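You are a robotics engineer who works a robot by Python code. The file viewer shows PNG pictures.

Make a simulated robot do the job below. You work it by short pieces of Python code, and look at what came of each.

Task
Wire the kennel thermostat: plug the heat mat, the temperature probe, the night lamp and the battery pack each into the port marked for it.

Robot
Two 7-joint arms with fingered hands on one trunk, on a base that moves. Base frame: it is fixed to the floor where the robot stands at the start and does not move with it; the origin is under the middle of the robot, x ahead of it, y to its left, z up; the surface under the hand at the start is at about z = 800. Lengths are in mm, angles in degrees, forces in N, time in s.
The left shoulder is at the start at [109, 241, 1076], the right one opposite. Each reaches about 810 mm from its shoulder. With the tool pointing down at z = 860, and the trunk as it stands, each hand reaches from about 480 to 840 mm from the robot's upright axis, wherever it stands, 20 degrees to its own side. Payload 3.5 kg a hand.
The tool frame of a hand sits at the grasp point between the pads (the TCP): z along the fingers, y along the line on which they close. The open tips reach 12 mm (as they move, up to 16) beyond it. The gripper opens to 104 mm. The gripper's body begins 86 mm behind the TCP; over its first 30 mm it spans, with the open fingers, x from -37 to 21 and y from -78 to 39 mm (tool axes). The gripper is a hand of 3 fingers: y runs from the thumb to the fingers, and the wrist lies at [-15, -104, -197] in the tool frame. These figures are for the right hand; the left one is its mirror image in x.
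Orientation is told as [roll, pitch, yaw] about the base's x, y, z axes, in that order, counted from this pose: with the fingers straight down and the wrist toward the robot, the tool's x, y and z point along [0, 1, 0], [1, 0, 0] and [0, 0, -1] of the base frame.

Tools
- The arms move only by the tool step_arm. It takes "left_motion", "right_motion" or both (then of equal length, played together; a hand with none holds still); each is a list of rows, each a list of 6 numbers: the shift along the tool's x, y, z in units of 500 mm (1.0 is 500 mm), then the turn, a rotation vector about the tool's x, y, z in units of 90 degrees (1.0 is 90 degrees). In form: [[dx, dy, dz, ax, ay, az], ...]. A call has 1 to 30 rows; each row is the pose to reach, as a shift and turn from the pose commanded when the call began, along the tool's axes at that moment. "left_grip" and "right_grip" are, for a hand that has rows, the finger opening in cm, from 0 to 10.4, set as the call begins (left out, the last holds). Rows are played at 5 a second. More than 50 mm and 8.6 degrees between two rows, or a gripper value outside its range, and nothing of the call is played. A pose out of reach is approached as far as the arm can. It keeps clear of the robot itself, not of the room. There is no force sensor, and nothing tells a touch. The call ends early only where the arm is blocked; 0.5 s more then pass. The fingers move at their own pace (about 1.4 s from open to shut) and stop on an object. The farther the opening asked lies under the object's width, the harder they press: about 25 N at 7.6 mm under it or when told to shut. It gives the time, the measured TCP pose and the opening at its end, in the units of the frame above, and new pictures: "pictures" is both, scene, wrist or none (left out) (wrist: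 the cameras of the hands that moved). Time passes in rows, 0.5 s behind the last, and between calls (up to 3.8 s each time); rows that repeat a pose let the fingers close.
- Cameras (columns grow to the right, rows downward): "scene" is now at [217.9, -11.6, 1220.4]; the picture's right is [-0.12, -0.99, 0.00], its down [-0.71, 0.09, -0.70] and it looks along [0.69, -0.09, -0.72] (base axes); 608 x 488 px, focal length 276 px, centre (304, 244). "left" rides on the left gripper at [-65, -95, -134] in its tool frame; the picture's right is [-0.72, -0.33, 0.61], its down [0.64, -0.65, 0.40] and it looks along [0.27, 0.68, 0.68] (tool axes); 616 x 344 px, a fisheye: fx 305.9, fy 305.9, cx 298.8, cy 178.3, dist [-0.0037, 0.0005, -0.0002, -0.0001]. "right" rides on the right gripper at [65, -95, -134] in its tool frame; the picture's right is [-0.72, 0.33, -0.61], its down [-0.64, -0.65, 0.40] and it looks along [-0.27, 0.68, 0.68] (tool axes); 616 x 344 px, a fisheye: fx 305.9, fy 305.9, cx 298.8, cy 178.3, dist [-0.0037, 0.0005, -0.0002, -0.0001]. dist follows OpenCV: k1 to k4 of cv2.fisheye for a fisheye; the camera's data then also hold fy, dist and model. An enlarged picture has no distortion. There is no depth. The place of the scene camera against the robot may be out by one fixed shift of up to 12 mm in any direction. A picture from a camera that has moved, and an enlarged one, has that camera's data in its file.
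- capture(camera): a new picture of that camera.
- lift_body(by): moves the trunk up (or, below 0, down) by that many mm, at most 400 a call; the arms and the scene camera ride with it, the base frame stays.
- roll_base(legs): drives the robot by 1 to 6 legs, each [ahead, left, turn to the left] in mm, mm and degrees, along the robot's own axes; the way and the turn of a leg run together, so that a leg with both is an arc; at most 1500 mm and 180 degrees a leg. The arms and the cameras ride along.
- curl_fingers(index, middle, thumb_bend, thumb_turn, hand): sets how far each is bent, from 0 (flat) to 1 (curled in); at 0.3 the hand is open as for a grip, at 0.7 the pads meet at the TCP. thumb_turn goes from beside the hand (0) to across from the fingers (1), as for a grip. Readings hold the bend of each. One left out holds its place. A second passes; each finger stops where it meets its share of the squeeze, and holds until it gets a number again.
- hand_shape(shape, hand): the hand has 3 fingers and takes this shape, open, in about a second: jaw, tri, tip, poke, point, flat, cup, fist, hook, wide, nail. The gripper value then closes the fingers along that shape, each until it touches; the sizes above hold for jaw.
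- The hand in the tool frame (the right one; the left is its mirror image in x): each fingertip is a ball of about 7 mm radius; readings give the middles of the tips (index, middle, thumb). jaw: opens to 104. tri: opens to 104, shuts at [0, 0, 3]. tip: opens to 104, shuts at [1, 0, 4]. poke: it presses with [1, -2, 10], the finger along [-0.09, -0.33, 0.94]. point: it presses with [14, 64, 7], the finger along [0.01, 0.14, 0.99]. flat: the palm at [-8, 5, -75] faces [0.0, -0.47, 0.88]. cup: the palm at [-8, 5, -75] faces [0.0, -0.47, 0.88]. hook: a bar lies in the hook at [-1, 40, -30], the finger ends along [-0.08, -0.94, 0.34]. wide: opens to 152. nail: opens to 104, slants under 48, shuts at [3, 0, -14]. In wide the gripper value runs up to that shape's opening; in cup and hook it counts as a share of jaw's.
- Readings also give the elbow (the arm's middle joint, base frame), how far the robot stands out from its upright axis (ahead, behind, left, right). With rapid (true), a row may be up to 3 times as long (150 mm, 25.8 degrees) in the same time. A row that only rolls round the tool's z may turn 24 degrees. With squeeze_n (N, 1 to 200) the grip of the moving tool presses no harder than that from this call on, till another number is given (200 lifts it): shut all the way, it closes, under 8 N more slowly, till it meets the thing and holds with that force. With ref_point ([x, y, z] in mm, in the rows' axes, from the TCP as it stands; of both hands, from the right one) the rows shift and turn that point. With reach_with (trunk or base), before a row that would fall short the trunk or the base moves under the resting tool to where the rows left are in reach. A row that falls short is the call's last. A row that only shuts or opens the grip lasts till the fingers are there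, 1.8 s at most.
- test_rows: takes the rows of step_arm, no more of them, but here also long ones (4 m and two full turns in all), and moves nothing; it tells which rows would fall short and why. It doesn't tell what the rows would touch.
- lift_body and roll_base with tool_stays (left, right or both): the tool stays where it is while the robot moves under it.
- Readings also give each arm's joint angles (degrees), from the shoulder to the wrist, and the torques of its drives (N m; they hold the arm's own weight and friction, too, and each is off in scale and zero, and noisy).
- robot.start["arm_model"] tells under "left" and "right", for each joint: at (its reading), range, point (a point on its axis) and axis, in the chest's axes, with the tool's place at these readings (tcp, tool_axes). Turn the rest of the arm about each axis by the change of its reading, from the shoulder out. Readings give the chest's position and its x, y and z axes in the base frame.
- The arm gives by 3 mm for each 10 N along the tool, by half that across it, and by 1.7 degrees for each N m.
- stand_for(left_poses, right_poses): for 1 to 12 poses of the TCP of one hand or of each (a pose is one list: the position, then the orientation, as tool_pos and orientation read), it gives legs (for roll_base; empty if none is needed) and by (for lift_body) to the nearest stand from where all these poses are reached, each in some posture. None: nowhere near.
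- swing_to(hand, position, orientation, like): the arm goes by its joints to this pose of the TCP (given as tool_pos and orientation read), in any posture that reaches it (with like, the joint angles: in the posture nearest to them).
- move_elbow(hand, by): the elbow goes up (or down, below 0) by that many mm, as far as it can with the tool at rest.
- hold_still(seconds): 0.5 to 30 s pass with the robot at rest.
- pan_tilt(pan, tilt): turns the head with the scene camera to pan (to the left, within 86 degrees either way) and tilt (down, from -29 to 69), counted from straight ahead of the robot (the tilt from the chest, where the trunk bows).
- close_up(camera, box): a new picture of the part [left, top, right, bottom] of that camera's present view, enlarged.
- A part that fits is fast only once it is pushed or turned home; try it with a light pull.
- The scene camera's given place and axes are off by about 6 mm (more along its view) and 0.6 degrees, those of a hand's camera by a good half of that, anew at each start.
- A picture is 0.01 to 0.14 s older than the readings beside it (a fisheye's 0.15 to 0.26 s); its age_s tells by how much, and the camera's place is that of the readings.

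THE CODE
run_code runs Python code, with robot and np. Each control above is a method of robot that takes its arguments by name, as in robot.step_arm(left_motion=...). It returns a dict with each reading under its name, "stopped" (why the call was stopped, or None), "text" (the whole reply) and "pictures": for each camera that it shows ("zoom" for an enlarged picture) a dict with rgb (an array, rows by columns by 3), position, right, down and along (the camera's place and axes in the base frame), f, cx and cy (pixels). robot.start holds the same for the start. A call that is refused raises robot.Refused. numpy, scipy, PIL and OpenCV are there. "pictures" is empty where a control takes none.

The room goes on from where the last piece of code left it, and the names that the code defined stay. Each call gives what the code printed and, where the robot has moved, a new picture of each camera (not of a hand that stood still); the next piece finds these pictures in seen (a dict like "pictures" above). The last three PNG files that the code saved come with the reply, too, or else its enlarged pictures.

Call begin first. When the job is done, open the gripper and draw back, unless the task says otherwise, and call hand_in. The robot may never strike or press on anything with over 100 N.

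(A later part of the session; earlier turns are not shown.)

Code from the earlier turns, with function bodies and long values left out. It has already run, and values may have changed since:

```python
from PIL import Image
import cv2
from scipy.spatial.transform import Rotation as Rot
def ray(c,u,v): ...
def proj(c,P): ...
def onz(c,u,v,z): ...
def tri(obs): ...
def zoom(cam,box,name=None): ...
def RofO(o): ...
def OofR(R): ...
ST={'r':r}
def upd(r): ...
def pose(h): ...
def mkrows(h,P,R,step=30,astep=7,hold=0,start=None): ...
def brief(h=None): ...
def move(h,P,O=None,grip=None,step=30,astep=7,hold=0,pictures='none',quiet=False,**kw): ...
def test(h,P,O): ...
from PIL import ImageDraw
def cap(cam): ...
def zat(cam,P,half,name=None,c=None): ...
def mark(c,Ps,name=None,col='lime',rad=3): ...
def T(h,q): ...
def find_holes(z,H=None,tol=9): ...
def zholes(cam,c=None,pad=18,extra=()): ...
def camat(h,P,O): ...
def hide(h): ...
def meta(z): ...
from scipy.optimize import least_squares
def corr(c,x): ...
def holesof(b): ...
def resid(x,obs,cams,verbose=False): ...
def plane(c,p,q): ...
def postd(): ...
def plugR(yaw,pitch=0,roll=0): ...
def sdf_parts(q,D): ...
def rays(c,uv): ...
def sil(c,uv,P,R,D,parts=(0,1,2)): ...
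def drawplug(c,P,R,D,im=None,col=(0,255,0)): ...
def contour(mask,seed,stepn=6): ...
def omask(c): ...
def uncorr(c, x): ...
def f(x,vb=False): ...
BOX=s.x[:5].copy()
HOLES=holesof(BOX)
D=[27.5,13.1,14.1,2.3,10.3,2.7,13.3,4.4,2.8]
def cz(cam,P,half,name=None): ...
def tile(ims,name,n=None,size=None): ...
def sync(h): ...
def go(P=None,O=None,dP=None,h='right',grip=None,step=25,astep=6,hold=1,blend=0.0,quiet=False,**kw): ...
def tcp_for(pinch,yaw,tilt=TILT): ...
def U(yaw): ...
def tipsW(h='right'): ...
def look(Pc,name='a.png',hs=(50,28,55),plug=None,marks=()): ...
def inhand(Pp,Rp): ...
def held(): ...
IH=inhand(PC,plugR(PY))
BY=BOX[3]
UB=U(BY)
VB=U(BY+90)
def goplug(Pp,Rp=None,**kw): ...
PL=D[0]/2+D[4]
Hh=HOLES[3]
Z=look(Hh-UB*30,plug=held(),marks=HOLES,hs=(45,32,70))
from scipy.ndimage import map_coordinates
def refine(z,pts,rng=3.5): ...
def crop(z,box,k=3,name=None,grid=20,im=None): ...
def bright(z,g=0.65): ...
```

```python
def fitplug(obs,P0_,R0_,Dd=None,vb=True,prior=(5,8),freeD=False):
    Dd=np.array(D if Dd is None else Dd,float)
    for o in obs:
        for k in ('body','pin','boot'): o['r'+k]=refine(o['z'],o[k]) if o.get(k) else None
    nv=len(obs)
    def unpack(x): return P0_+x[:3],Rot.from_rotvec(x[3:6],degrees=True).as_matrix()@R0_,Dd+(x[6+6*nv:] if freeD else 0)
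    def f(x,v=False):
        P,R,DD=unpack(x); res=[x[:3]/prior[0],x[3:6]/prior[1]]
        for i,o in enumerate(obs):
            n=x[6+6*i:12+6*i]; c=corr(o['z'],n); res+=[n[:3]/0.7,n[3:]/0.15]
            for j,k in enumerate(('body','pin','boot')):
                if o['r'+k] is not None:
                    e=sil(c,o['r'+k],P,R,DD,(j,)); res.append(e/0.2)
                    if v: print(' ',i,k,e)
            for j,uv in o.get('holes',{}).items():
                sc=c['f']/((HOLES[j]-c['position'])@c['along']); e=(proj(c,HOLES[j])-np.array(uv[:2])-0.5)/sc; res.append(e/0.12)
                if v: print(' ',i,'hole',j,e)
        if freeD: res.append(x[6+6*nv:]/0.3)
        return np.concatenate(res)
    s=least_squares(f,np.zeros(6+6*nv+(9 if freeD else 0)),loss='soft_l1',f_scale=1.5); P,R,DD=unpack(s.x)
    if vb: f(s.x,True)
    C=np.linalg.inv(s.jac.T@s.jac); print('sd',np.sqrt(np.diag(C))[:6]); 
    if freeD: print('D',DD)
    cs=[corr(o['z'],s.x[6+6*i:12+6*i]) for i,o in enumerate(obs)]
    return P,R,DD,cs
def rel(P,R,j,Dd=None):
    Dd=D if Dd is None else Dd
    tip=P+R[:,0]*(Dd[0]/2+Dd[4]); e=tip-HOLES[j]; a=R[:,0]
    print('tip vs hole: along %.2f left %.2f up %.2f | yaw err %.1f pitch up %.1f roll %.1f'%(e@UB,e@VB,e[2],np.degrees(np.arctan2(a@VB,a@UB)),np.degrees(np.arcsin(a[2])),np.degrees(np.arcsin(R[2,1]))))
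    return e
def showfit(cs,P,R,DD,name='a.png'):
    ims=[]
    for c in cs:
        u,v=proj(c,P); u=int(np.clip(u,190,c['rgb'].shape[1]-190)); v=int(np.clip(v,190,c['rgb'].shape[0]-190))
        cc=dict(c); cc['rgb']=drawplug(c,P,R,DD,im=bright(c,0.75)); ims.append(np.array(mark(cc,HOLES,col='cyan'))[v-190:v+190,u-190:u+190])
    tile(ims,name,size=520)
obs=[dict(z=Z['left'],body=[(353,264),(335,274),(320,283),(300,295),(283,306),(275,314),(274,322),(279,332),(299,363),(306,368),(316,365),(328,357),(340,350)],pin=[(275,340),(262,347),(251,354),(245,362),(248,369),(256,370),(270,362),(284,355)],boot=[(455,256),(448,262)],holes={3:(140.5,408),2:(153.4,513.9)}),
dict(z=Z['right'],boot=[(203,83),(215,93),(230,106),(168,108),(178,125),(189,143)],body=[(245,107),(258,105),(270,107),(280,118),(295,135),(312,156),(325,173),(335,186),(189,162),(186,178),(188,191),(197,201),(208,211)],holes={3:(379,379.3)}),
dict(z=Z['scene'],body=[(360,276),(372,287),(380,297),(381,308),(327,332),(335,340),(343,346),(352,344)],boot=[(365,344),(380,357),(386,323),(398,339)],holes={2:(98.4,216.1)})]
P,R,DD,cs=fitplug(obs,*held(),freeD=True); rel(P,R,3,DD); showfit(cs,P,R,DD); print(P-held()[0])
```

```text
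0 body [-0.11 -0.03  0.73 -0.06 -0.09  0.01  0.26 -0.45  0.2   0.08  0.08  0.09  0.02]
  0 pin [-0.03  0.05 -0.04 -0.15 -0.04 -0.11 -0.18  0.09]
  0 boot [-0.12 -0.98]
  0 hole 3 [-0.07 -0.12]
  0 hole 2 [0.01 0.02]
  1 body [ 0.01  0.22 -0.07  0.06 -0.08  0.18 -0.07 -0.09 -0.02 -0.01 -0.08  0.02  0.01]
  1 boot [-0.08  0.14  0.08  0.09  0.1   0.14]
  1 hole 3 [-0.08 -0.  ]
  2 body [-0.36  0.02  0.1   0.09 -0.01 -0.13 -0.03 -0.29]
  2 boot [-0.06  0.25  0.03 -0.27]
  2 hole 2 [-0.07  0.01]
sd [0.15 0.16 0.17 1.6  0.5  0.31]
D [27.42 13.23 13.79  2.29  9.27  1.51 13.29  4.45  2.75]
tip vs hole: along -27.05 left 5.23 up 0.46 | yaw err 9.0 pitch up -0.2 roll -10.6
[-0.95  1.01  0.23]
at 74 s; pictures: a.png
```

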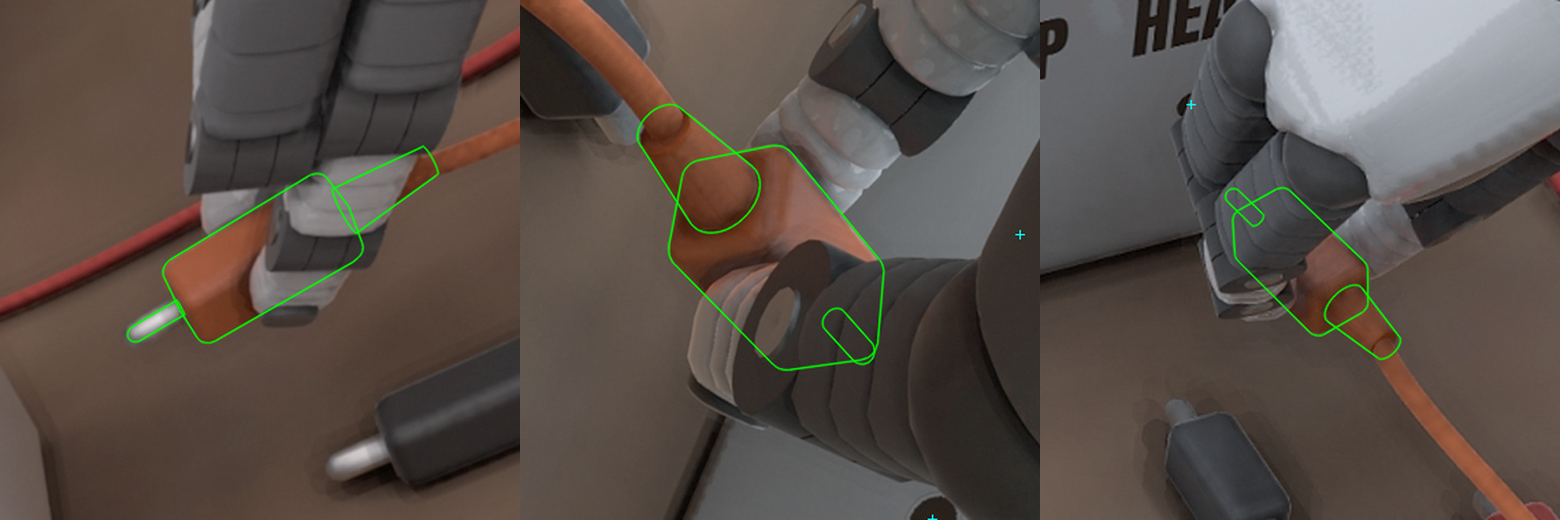

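```python
_refine=refine
def fitplug(obs,P0_,R0_,Dd=None,vb=True,prior=(5,8),freeD=False,rng=3):
    Dd=np.array(D if Dd is None else Dd,float)
    for o in obs:
        for k in ('body','boot'): o['r'+k]=refine(o['z'],o[k],rng) if o.get(k) is not None and len(o[k]) else None
        o['rpin']=np.array(o['pin'])+0.5 if o.get('pin') is not None and len(o['pin']) else None
    nv=len(obs)
    def unpack(x): return P0_+x[:3],Rot.from_rotvec(x[3:6],degrees=True).as_matrix()@R0_,Dd+(x[6+6*nv:] if freeD else 0)
    def f(x,v=False):
        P,R,DD=unpack(x); res=[x[:3]/prior[0],x[3:6]/prior[1]]
        for i,o in enumerate(obs):
            n=x[6+6*i:12+6*i]; c=corr(o['z'],n); res+=[n[:3]/0.7,n[3:]/0.15]
            for j,k in enumerate(('body','pin','boot')):
                if o['r'+k] is not None:
                    e=sil(c,o['r'+k],P,R,DD,(j,)); res.append(e/0.2)
                    if v: print(' ',i,k,e)
            for j,uv in o.get('holes',{}).items():
                sc=c['f']/((HOLES[j]-c['position'])@c['along']); e=(proj(c,HOLES[j])-np.array(uv[:2])-0.5)/sc; res.append(e/0.12)
                if v: print(' ',i,'hole',j,e)
        if freeD: res.append(x[6+6*nv:]/0.3)
        return np.concatenate(res)
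    s=least_squares(f,np.zeros(6+6*nv+(9 if freeD else 0)),loss='soft_l1',f_scale=1.5); P,R,DD=unpack(s.x)
    if vb: f(s.x,True)
    C=np.linalg.inv(s.jac.T@s.jac); print('sd',np.sqrt(np.diag(C))[:6],'rms',np.std(s.fun)); 
    if freeD: print('D',DD)
    cs=[corr(o['z'],s.x[6+6*i:12+6*i]) for i,o in enumerate(obs)]
    return P,R,DD,cs
P,R,DD,cs=fitplug(obs,P,R,freeD=True,vb=False); rel(P,R,3,DD)
D=[27.4,13.2,13.8,2.3,9.8,2.55,13.3,4.45,2.75]; PL=D[0]/2+D[4]
P,R,DD,cs=fitplug(obs,P,R,vb=False); rel(P,R,3)
IH=inhand(P,R)
def square(R):
    a=R[:,0]; ax=np.cross(a,UB); return Rot.from_rotvec(ax/np.linalg.norm(ax)*np.arcsin(np.linalg.norm(ax))).as_matrix()@R
goplug(Hh-UB*(PL+20),square(R),step=4,astep=2,hold=3)
print(ST['r']['right_fingertips'],ST['r']['right_orientation'])
Z=look(Hh-UB*25,plug=held(),marks=HOLES,hs=(45,36,70))
```

```text
sd [0.15 0.16 0.17 1.67 0.63 0.31] rms 0.8502242229011461
D [27.49 13.21 13.85  2.31  9.97  2.21 13.3   4.44  2.76]
tip vs hole: along -26.33 left 5.42 up 0.34 | yaw err 9.1 pitch up -0.4 roll -11.5
sd [0.13 0.16 0.16 1.49 0.58 0.31] rms 0.9588732236379564
tip vs hole: along -26.49 left 5.37 up 0.33 | yaw err 9.1 pitch up -0.4 roll -11.0
right cmd [ 741.06 -121.09  844.57] err [-0.16 -0.91  1.53] [ 0.16  0.06 -0.04] w 5.6 elb [460.4, -409.9, 1007.5] t 76.6
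[[2.5, 11.0, 3.8], [-8.1, -1.6, -58.6], [0.9, -11.7, 3.7]] [-25.3, -0.1, 90.4]
at 77 s; pictures: scene, right, a.png, b.png, c.png
```

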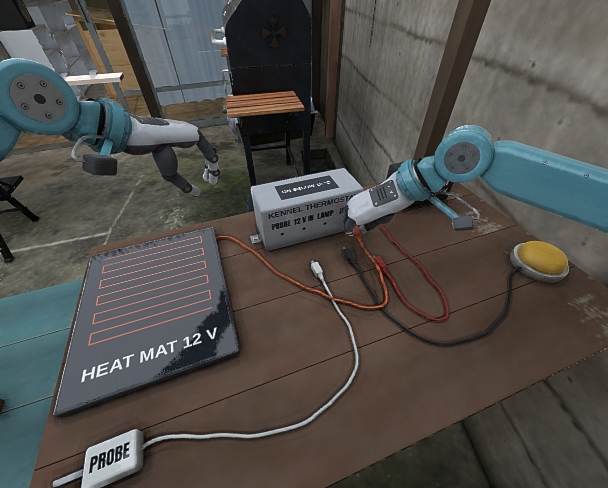

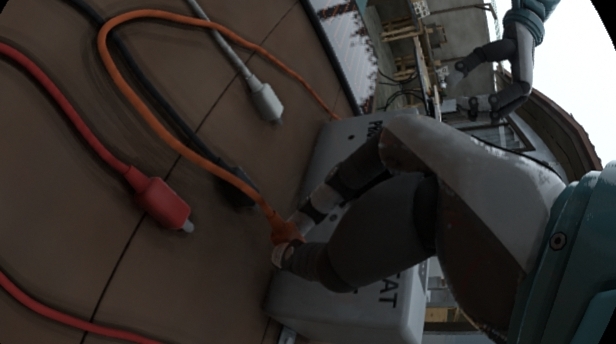

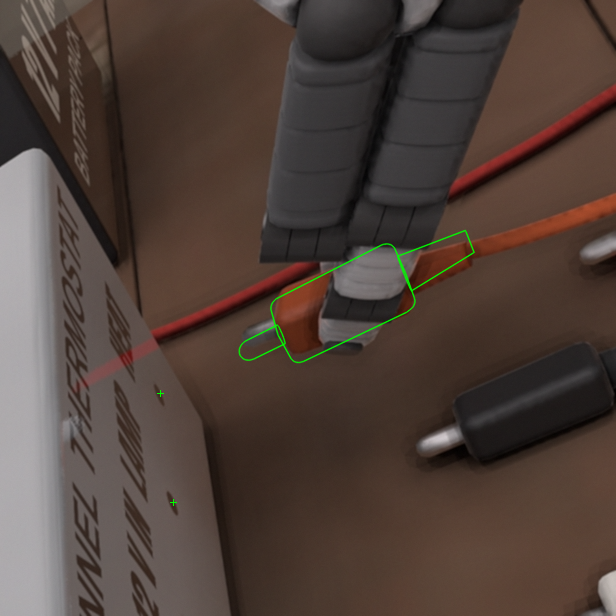

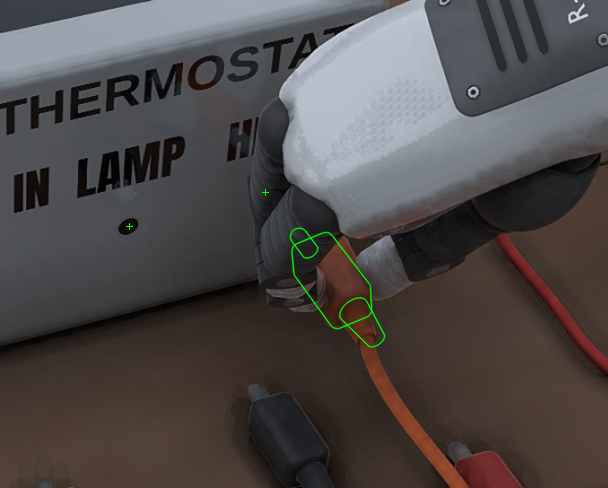

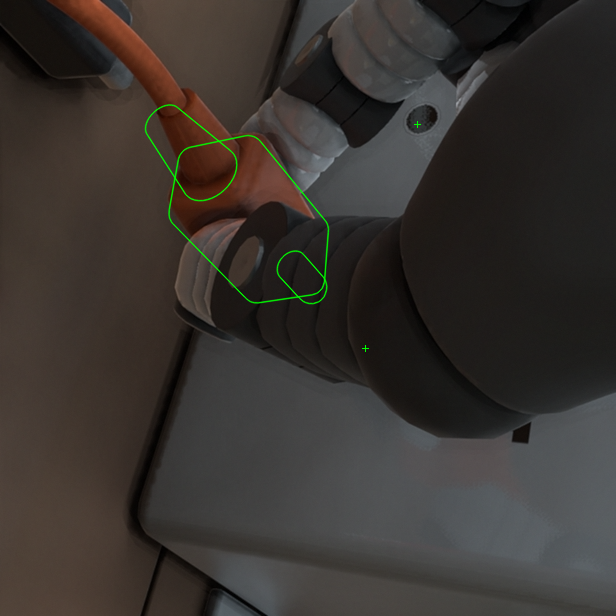

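```python
crop(Z['left'],(130,220,500,540),3,'a.png',im=bright(Z['left']))
crop(Z['right'],(140,60,460,260),3,'b.png',im=bright(Z['right']))
crop(Z['scene'],(280,210,420,370),4,'c.png',im=bright(Z['scene']))
for k in Z: print(k,find_holes(Z[k],tol=5))
```

```text
left [None, None, (np.float64(171.74468085106383), np.float64(502.74468085106383), np.float64(4.914170519767567)), (np.float64(158.83823529411765), np.float64(394.7352941176471), np.float64(5.907950109461392))]
scene [None, None, (np.float64(127.90163934426229), np.float64(225.99590163934425), np.float64(6.487578034544973)), None]
right [None, None, None, None]
at 77 s; pictures: a.png, b.png, c.png
```

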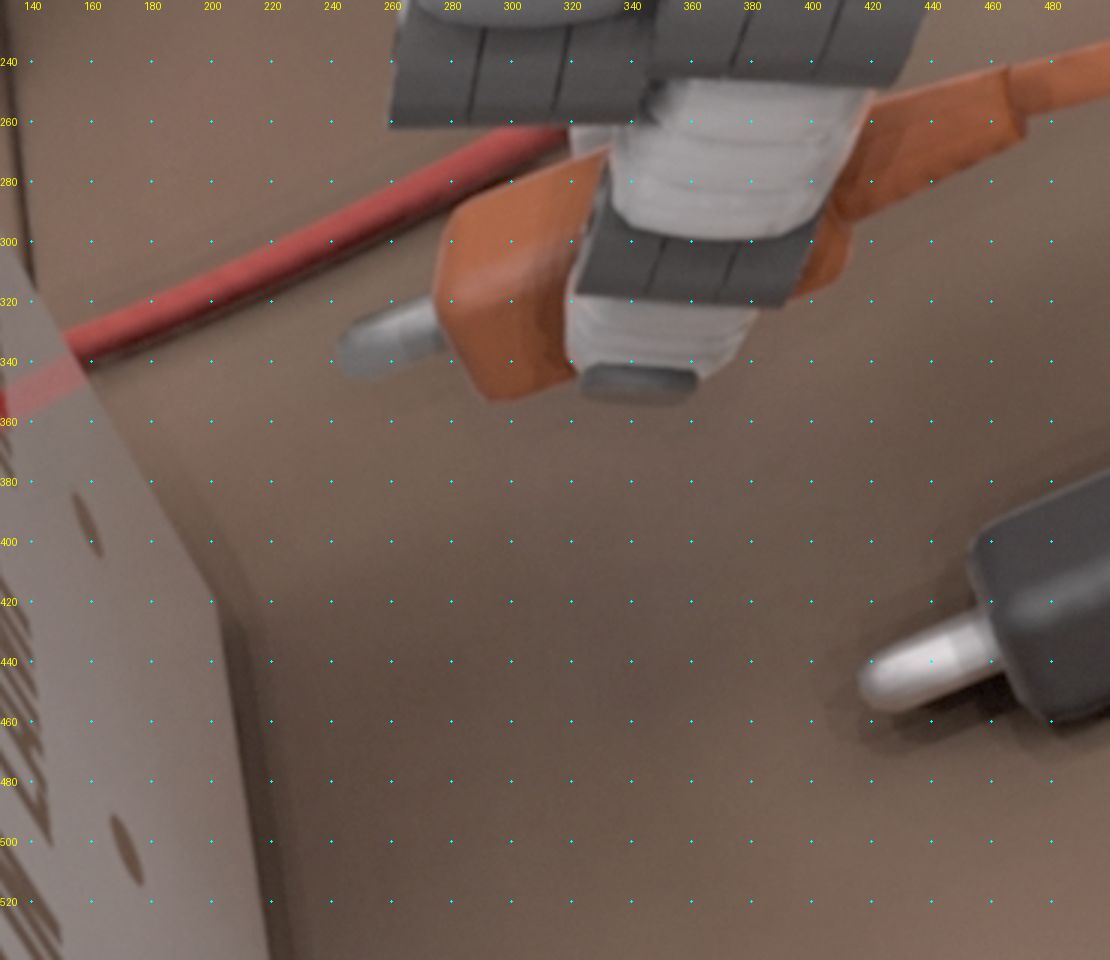

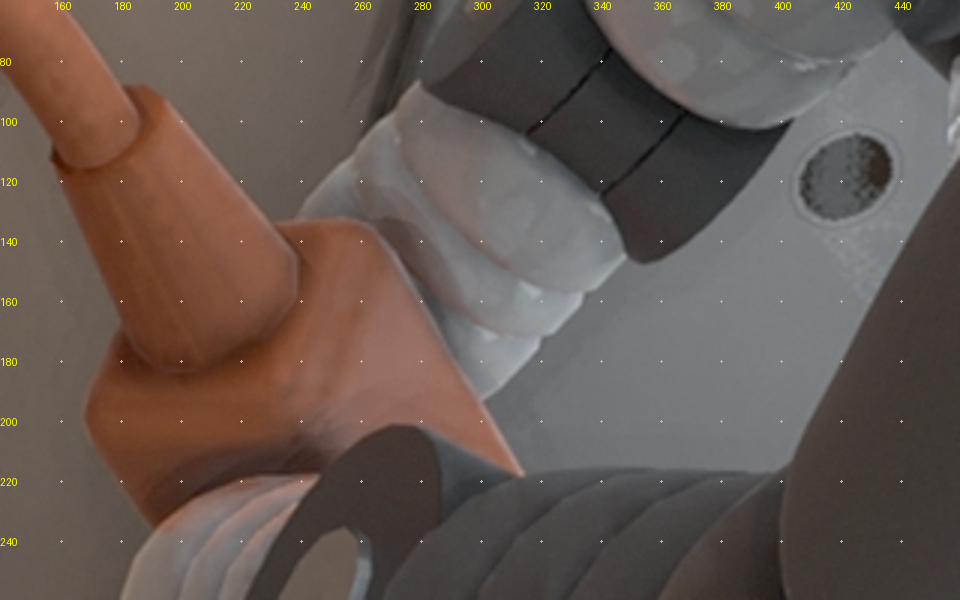

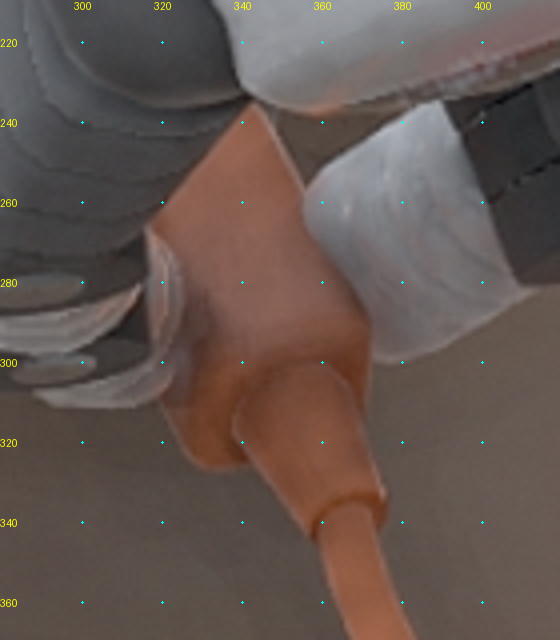

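```python
obs=[dict(z=Z['left'],body=[(326,270),(305,278),(287,285),(279,292),(275,308),(274,322),(287,347),(294,353),(305,351),(318,347),(412,305),(405,315),(396,318)],pin=[(268,319.5),(256,324),(246,329),(241.5,337),(245,344),(252,346),(262,342),(273,338)],boot=[(428,251),(445,247),(460,243),(422,289),(440,280),(462,269)],holes={3:(158.8,394.7),2:(171.7,502.7)}),
dict(z=Z['right'],boot=[(197,95),(210,111),(226,130),(161,123),(169,142),(177,160)],body=[(240,133),(254,132),(266,136),(276,152),(289,174),(301,194),(310,211),(173,181),(168,196),(172,209),(185,228)],holes={2:(421.3,118.3)}),
dict(z=Z['scene'],body=[(347,241),(353,253),(364,277),(372,291),(371,305),(323,316),(329,325),(336,326)],boot=[(346,329),(355,341),(371,316),(375,329)],holes={2:(127.9,226)})]
P,R,DD,cs=fitplug(obs,*held()); rel(P,R,3); showfit(cs,P,R,DD); print(P-held()[0])
```

```text
0 body [-0.46  0.07  0.01 -0.31  0.14  0.15 -0.08 -0.23 -0.06 -0.13 -0.44 -0.13 -0.09]
  0 pin [-0.13 -0.09 -0.21 -0.23 -0.28 -0.07 -0.17 -0.12]
  0 boot [ 0.54  0.04 -0.52  0.17  0.22  0.33]
  0 hole 3 [ 0.14 -0.06]
  0 hole 2 [0.01 0.1 ]
  1 body [-0.18 -0.02 -0.12 -0.01  0.27 -0.06 -0.13 -0.16 -0.14 -0.03 -0.05]
  1 boot [0.14 0.08 0.03 0.07 0.09 0.11]
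  1 hole 2 [0.06 0.09]
  2 body [-0.09 -0.05 -0.29 -0.05 -0.2   0.46  0.01 -0.03]
  2 boot [-0.1  -0.21  0.31  0.55]
  2 hole 2 [-0.03 -0.02]
sd [0.14 0.16 0.17 1.65 0.29 0.35] rms 0.9537818708258987
tip vs hole: along -21.23 left -5.68 up 0.32 | yaw err -9.7 pitch up 0.9 roll -4.0
[-0.59 -1.84 -0.05]
at 77 s; pictures: a.png
```

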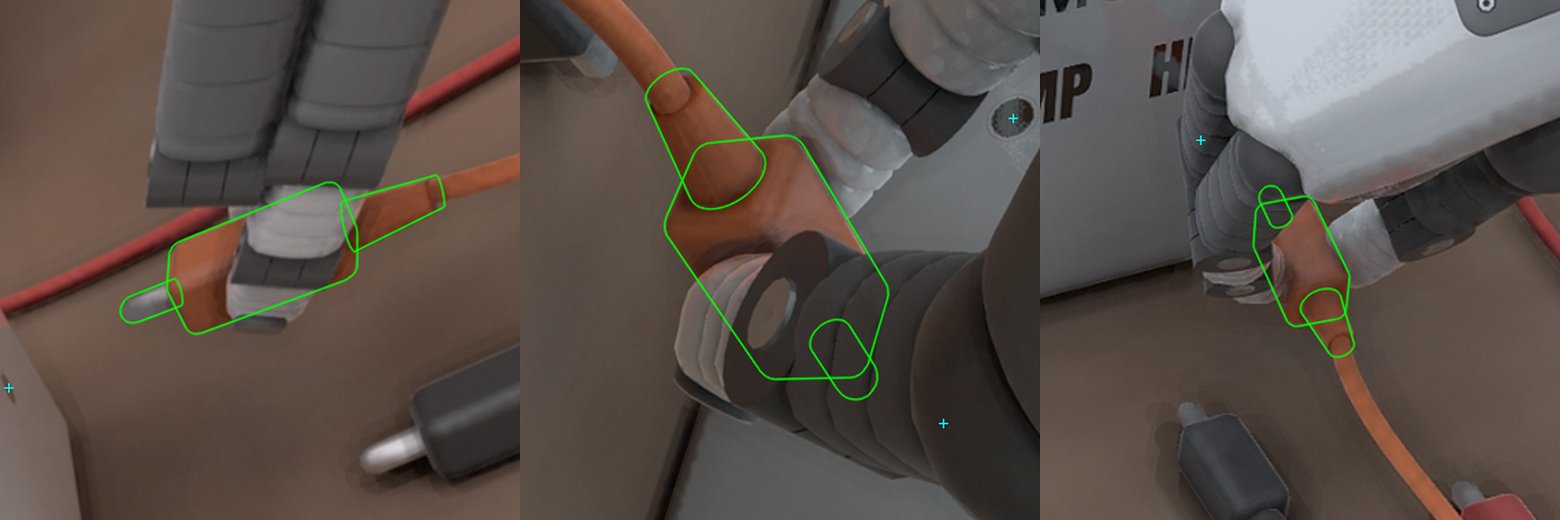

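```python
def cmask(z,col):
    f=cv2.GaussianBlur(z['rgb'],(0,0),0.8).astype(float)+1; R_,G,B=f[...,0],f[...,1],f[...,2]
    if col=='orange': return (R_>1.62*G)&(R_>2.2*B)|((R_-G>38)&(R_>1.45*G))
    if col=='red': return (R_>1.9*G)|((R_-G>45)&(R_>1.5*G))
def autoobs(z,P,R,col,tol=2.0):
    m=cv2.morphologyEx(cmask(z,col).astype(np.uint8),cv2.MORPH_OPEN,np.ones((3,3),np.uint8))
    m=cv2.morphologyEx(m,cv2.MORPH_CLOSE,np.ones((5,5),np.uint8))
    cs,_=cv2.findContours(m,cv2.RETR_EXTERNAL,cv2.CHAIN_APPROX_NONE); uv=np.vstack([c[::7,0,:] for c in cs if len(c)>30]).astype(float)
    H,W=m.shape; uv=uv[(uv.min(1)>6)&(uv[:,0]<W-6)&(uv[:,1]<H-6)]
    eb=sil(z,uv+.5,P,R,D,(0,)); eo=sil(z,uv+.5,P,R,D,(2,))
    ce=np.linalg.norm(uv-proj(z,P-R[:,0]*(D[0]/2+D[6]+2)),axis=1)/(z['f']/((P-z['position'])@z['along']))
    ok=(np.abs(np.minimum(eb,eo))<tol)&(ce>5.5)
    return uv[ok&(eb<=eo)],uv[ok&(eb>eo)]
def autofit(Z,P,R,col,holes={},pin=None,j=3,name='a.png'):
    cs=[Z[k] for k in Z]; hs={}
    for k in Z:
        hs[k]={i:h for i,h in enumerate(find_holes(Z[k],tol=4)) if h is not None}; hs[k].update(holes.get(k,{}))
    print({k:{i:np.round(h[:2],1).tolist() for i,h in v.items()} for k,v in hs.items()})
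    for tol in (2.5,1.2,0.7):
        obs=[]
        for k,c in zip(Z,cs):
            b,o=autoobs(c,P,R,col,tol); obs.append(dict(z=Z[k],body=b,boot=o,holes=hs[k],pin=(pin or {}).get(k)))
        P,R,DD,cs=fitplug(obs,P,R,vb=False,rng=2)
    e=rel(P,R,j); showfit(cs,P,R,DD,name); return P,R
IH=inhand(P,R)
goplug(Hh-UB*(PL+24),square(R),step=4,astep=2,hold=8)
print(ST['r']['right_fingertips'],ST['r']['right_orientation'])
Z=look(Hh-UB*27,marks=HOLES,hs=(45,36,70))
P,R=autofit(Z,*held(),'orange')
```

```text
right cmd [ 737.59 -120.46  844.67] err [ 1.51 -0.14  0.43] [ 0.13 -0.01 -0.04] w 5.7 elb [467.6, -401.2, 1005.8] t 80.5
[[1.3, 11.4, 4.2], [-8.1, -1.6, -58.6], [3.8, -11.0, 2.9]] [-24.5, 0.0, 100.1]
{'left': {2: [165.5, 508.7], 3: [152.5, 401.1]}, 'scene': {2: [127.9, 226.0]}, 'right': {}}
sd [0.15 0.26 0.26 1.42 0.47 0.52] rms 4.513859661310128
sd [0.16 0.24 0.24 1.22 0.26 0.35] rms 1.5655834962494535
sd [0.16 0.23 0.24 1.24 0.26 0.34] rms 0.8598782551551334
tip vs hole: along -24.15 left -4.32 up -1.68 | yaw err -10.7 pitch up -1.6 roll 1.2
at 81 s; pictures: scene, right, b.png, c.png, a.png
```

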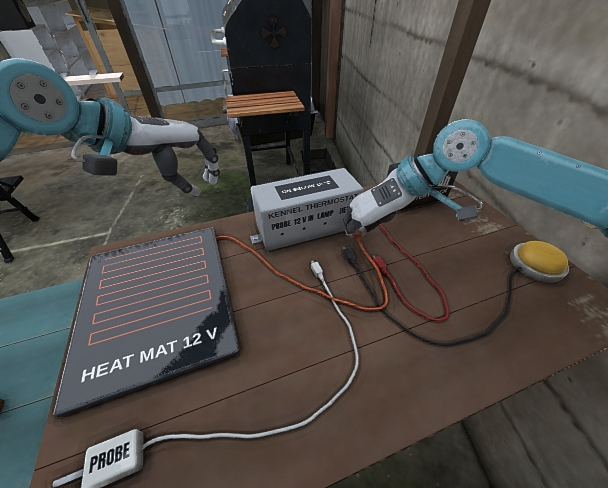

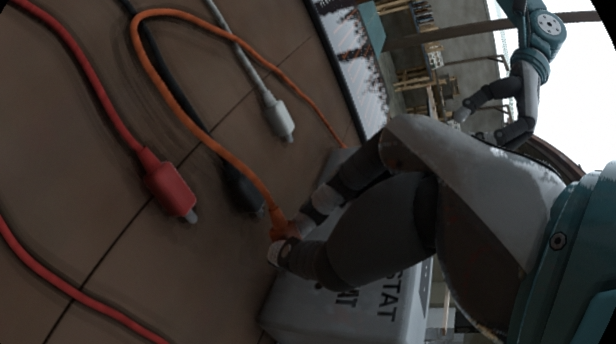

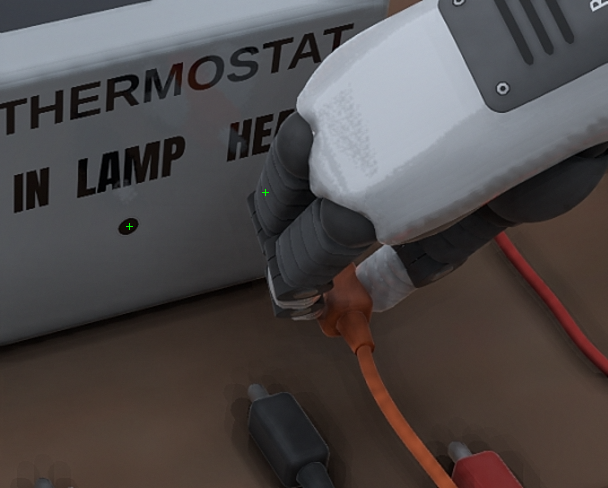

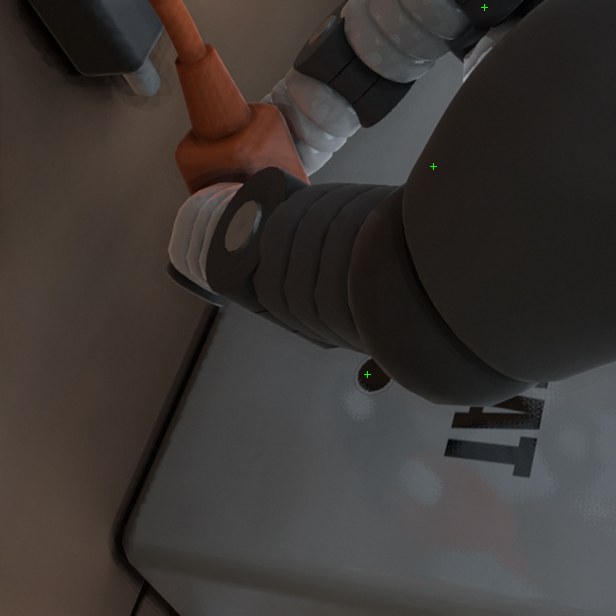

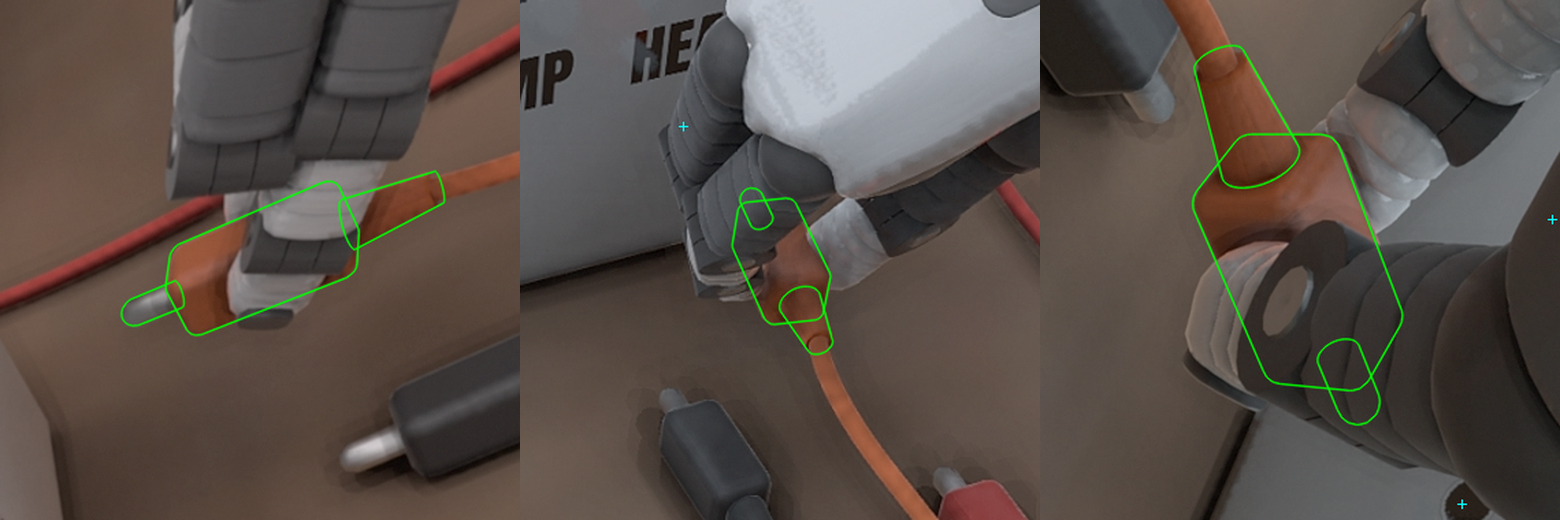

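```python
ims=[]
def rz(): return zoom('right',[240,180,340,280])
ims.append(bright(rz()))
for i in range(3):
    r=upd(robot.hold_still(seconds=1.0)); print(r['time_s'],r['right_fingertips'],r['right_bend'],r['right_grip_width']); ims.append(bright(rz()))
tile(ims,'a.png',size=400)
```

```text
82.1 [[1.3, 11.4, 4.2], [-8.1, -1.6, -58.6], [-1.8, -11.6, 3.5]] [0.66, 1.0, 0.67, 1.0] 5.6
83.2 [[1.3, 11.4, 4.2], [-8.1, -1.6, -58.6], [-1.8, -11.6, 3.5]] [0.66, 1.0, 0.67, 1.0] 5.6
84.2 [[1.3, 11.4, 4.2], [-8.1, -1.6, -58.6], [-1.1, -10.5, 2.8]] [0.66, 1.0, 0.67, 1.0] 5.6
at 84 s; pictures: scene, a.png
```

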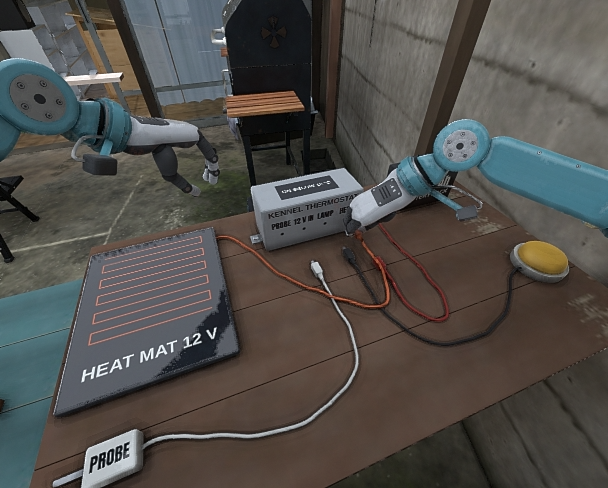

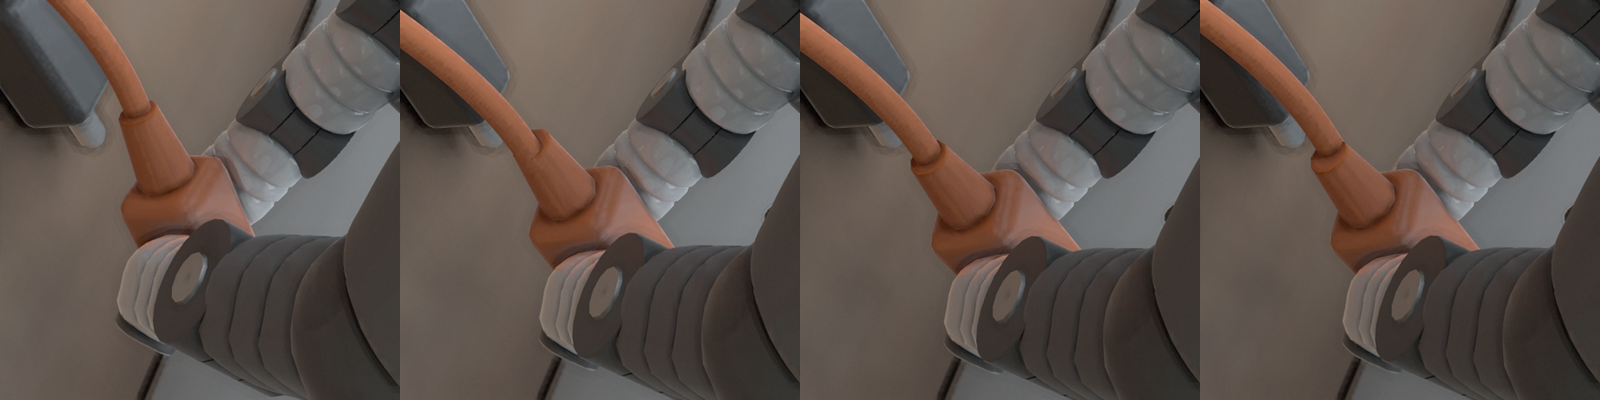

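```python
r=go(hold=5,grip=0,squeeze_n=12); print(r['right_fingertips'])
ims=[bright(rz())]
for i in range(7):
    r=upd(robot.hold_still(seconds=1.5)); print(r['time_s'],r['right_fingertips'],r['right_bend'],r['right_grip_width']); ims.append(bright(rz()))
tile(ims,'a.png',size=380,n=4)
```

```text
right cmd [ 737.59 -120.46  844.67] err [ 1.51 -0.14  0.43] [ 0.13 -0.01 -0.04] w 7.4 elb [466.4, -403.4, 1007.3] t 86.2
[[1.3, 11.4, 4.2], [-8.1, -1.6, -58.6], [0.0, -11.9, 3.4]]
87.9 [[1.3, 11.4, 4.2], [-8.1, -1.6, -58.6], [0.0, -11.9, 3.4]] [0.66, 1.0, 0.67, 1.0] 7.3
89.4 [[1.3, 11.4, 4.2], [-8.1, -1.6, -58.6], [0.0, -11.9, 3.4]] [0.66, 1.0, 0.67, 1.0] 7.3
90.9 [[1.3, 11.4, 4.2], [-8.1, -1.6, -58.6], [0.0, -11.9, 3.4]] [0.66, 1.0, 0.67, 1.0] 7.3
92.4 [[1.3, 11.4, 4.2], [-8.1, -1.6, -58.6], [0.0, -11.9, 3.4]] [0.66, 1.0, 0.67, 1.0] 7.3
93.9 [[1.3, 11.4, 4.2], [-8.1, -1.6, -58.6], [0.0, -11.9, 3.4]] [0.66, 1.0, 0.67, 1.0] 7.3
95.4 [[1.3, 11.4, 4.2], [-8.1, -1.6, -58.6], [0.0, -11.9, 3.4]] [0.66, 1.0, 0.67, 1.0] 7.3
96.9 [[1.3, 11.4, 4.2], [-8.1, -1.6, -58.6], [0.0, -11.9, 3.4]] [0.66, 1.0, 0.67, 1.0] 7.3
at 97 s; pictures: scene, a.png
```

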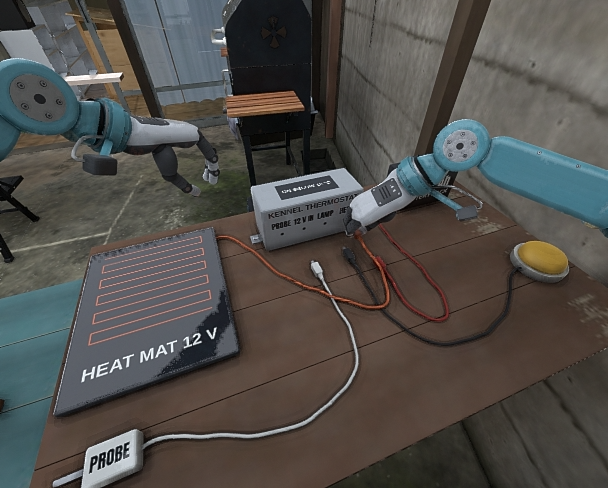

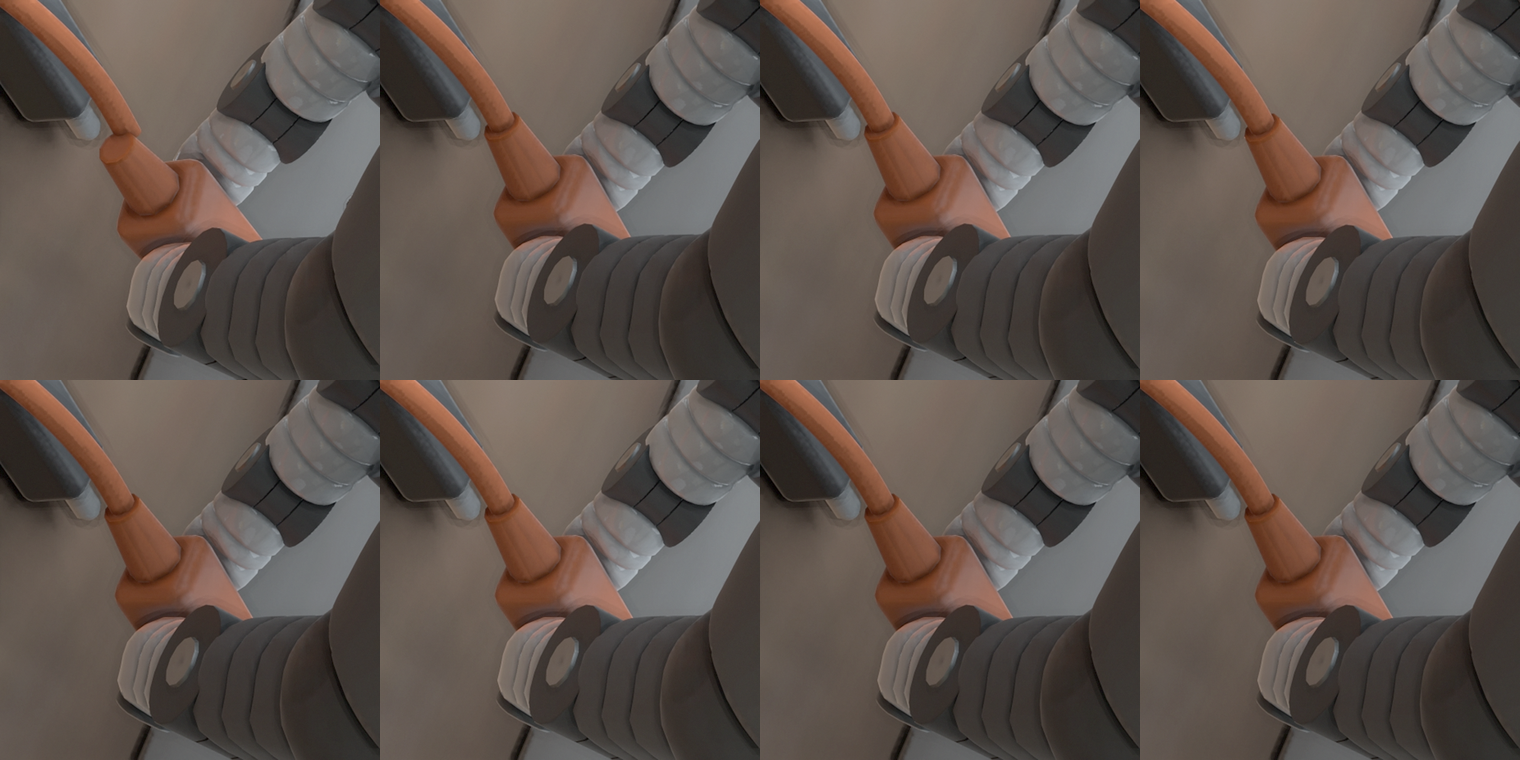

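```python
def ring_holes(z,js=range(4),tol=3.0,minscore=0.6):
    g=cv2.GaussianBlur(cv2.cvtColor(z['rgb'],cv2.COLOR_RGB2GRAY).astype(np.float32),(0,0),0.7); out={}
    an=np.linspace(0,2*np.pi,40,endpoint=False)
    for j in js:
        c0=proj(z,HOLES[j]); H,W=g.shape; sc=z['f']/((HOLES[j]-z['position'])@z['along'])
        if not(15<c0[0]<W-15 and 15<c0[1]<H-15): continue
        ring=lambda r_:np.array([proj(z,HOLES[j]+r_*(VB*np.cos(a)+np.array([0,0,1])*np.sin(a))) for a in an])-0.5
        ri,ro=ring(2.6),ring(3.7); t=np.arange(-tol*sc,tol*sc,0.5); du,dv=np.meshgrid(t,t)
        smp=lambda q:map_coordinates(g,[dv[...,None]+q[:,1],du[...,None]+q[:,0]],order=1,mode='nearest')
        a,b=smp(ri),smp(ro); df=(b-a)/(b+10); S=np.clip(df,-0.1,0.3).mean(-1)/0.3
        k=np.unravel_index(S.argmax(),S.shape); w=np.maximum(S-S.max()*0.93,0)
        if S.max()>minscore and 2<k[0]<len(t)-3 and 2<k[1]<len(t)-3: out[j]=(c0[0]-0.5+(w*du).sum()/w.sum(),c0[1]-0.5+(w*dv).sum()/w.sum(),round(float(S.max()),2))
    return out
Z=look(Hh-UB*27,marks=HOLES,hs=(45,36,70))
print({k:ring_holes(Z[k],minscore=0.3) for k in Z})
P,R=autofit(Z,*held(),'orange',holes={'right':ring_holes(Z['right'],minscore=0.5)})
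```

```text
{'left': {2: (np.float64(165.42999426362516), np.float64(508.55334186382794), 0.77), 3: (np.float64(152.42361249478773), np.float64(400.9740811703482), 0.53)}, 'scene': {2: (np.float64(127.91430984030947), np.float64(226.02209896830428), 1.0)}, 'right': {2: (np.float64(435.0334421376249), np.float64(163.56222283906146), 0.31), 3: (np.float64(371.5411573742043), np.float64(379.93911414913066), 0.53)}}
{'left': {2: [165.5, 508.8], 3: [152.5, 401.1]}, 'scene': {2: [127.9, 226.0]}, 'right': {3: [371.5, 379.9]}}
sd [0.13 0.15 0.14 1.34 0.36 0.28] rms 3.595917179168414
sd [0.12 0.15 0.14 1.38 0.33 0.31] rms 1.3388129133553979
sd [0.12 0.15 0.14 1.37 0.32 0.3 ] rms 1.0008338478665442
tip vs hole: along -22.66 left 0.29 up -0.54 | yaw err -0.2 pitch up -0.4 roll -8.0
at 97 s; pictures: b.png, c.png, a.png
```

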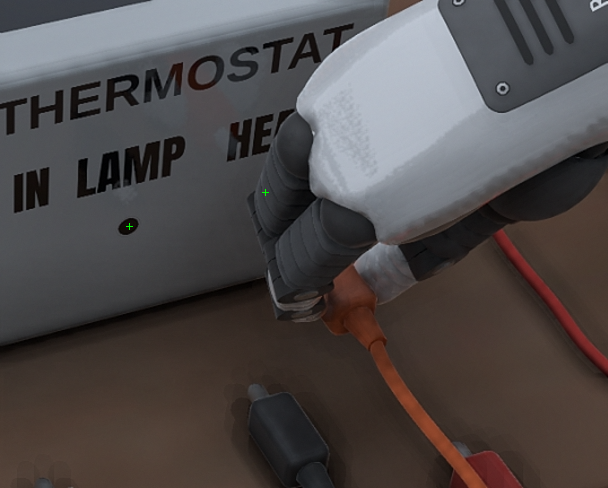

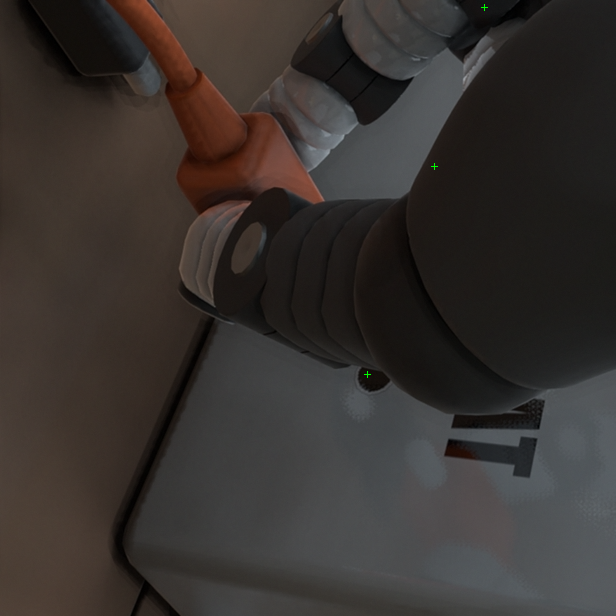

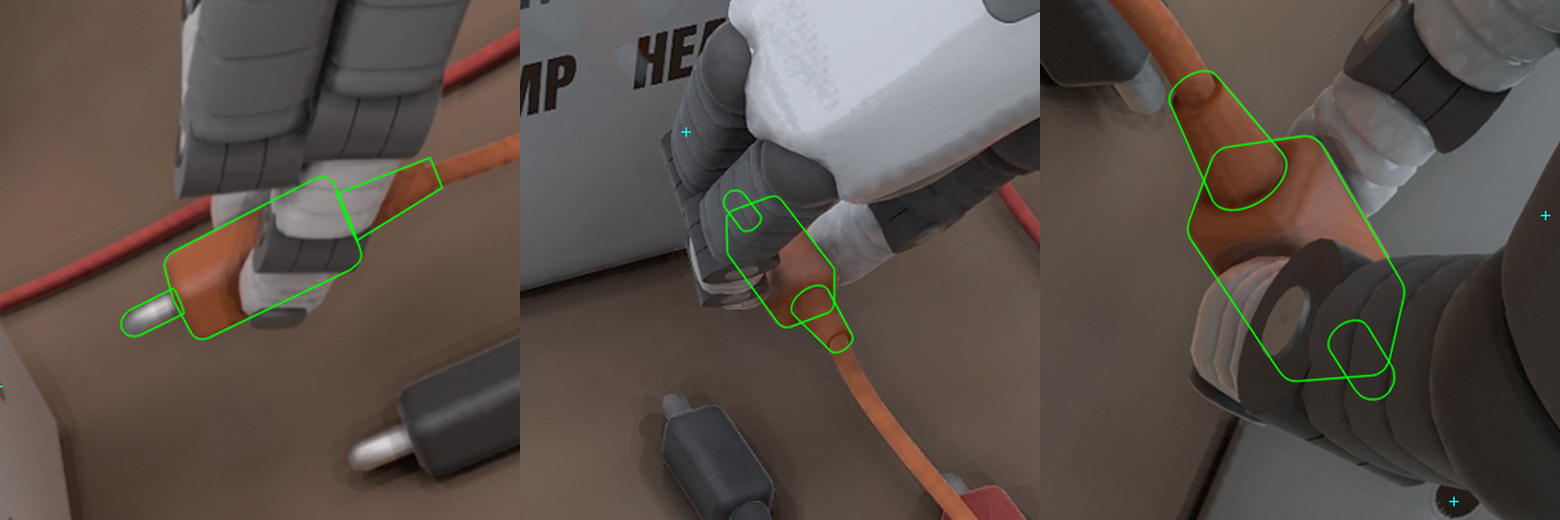

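```python
IH=inhand(P,R)
goplug(Hh-UB*(PL+3),square(R),step=4,astep=2,hold=4)
Z=look(Hh-UB*12,marks=HOLES,hs=(40,32,70))
print({k:ring_holes(Z[k],minscore=0.3) for k in Z})
P,R=autofit(Z,*held(),'orange',holes={'right':ring_holes(Z['right'],minscore=0.55)})
```

```text
right cmd [ 757.   -117.61  845.02] err [ 0.6  -0.19  0.38] [ 0.05 -0.13  0.16] w 7.3 elb [479.0, -393.4, 999.8] t 98.7
{'left': {2: (np.float64(227.5566751196373), np.float64(500.1109378757217), 0.81), 3: (np.float64(212.1324285186834), np.float64(371.5837231447577), 0.45)}, 'scene': {2: (np.float64(128.83315552470899), np.float64(254.34596693176), 1.0)}, 'right': {2: (np.float64(432.21542718554855), np.float64(109.87878668590027), 0.63)}}
{'left': {2: [227.5, 500.0], 3: [212.2, 371.0]}, 'scene': {2: [128.8, 254.3]}, 'right': {2: [432.2, 109.9]}}
sd [0.13 0.22 0.22 1.86 0.61 0.7 ] rms 4.688016607126965
sd [0.12 0.21 0.2  1.73 0.58 0.64] rms 2.0688610963289773
sd [0.13 0.18 0.19 1.84 0.56 0.68] rms 1.331152812732315
tip vs hole: along -3.19 left -1.74 up -0.76 | yaw err -1.7 pitch up -1.3 roll -12.2
at 99 s; pictures: scene, right, b.png, c.png, a.png
```

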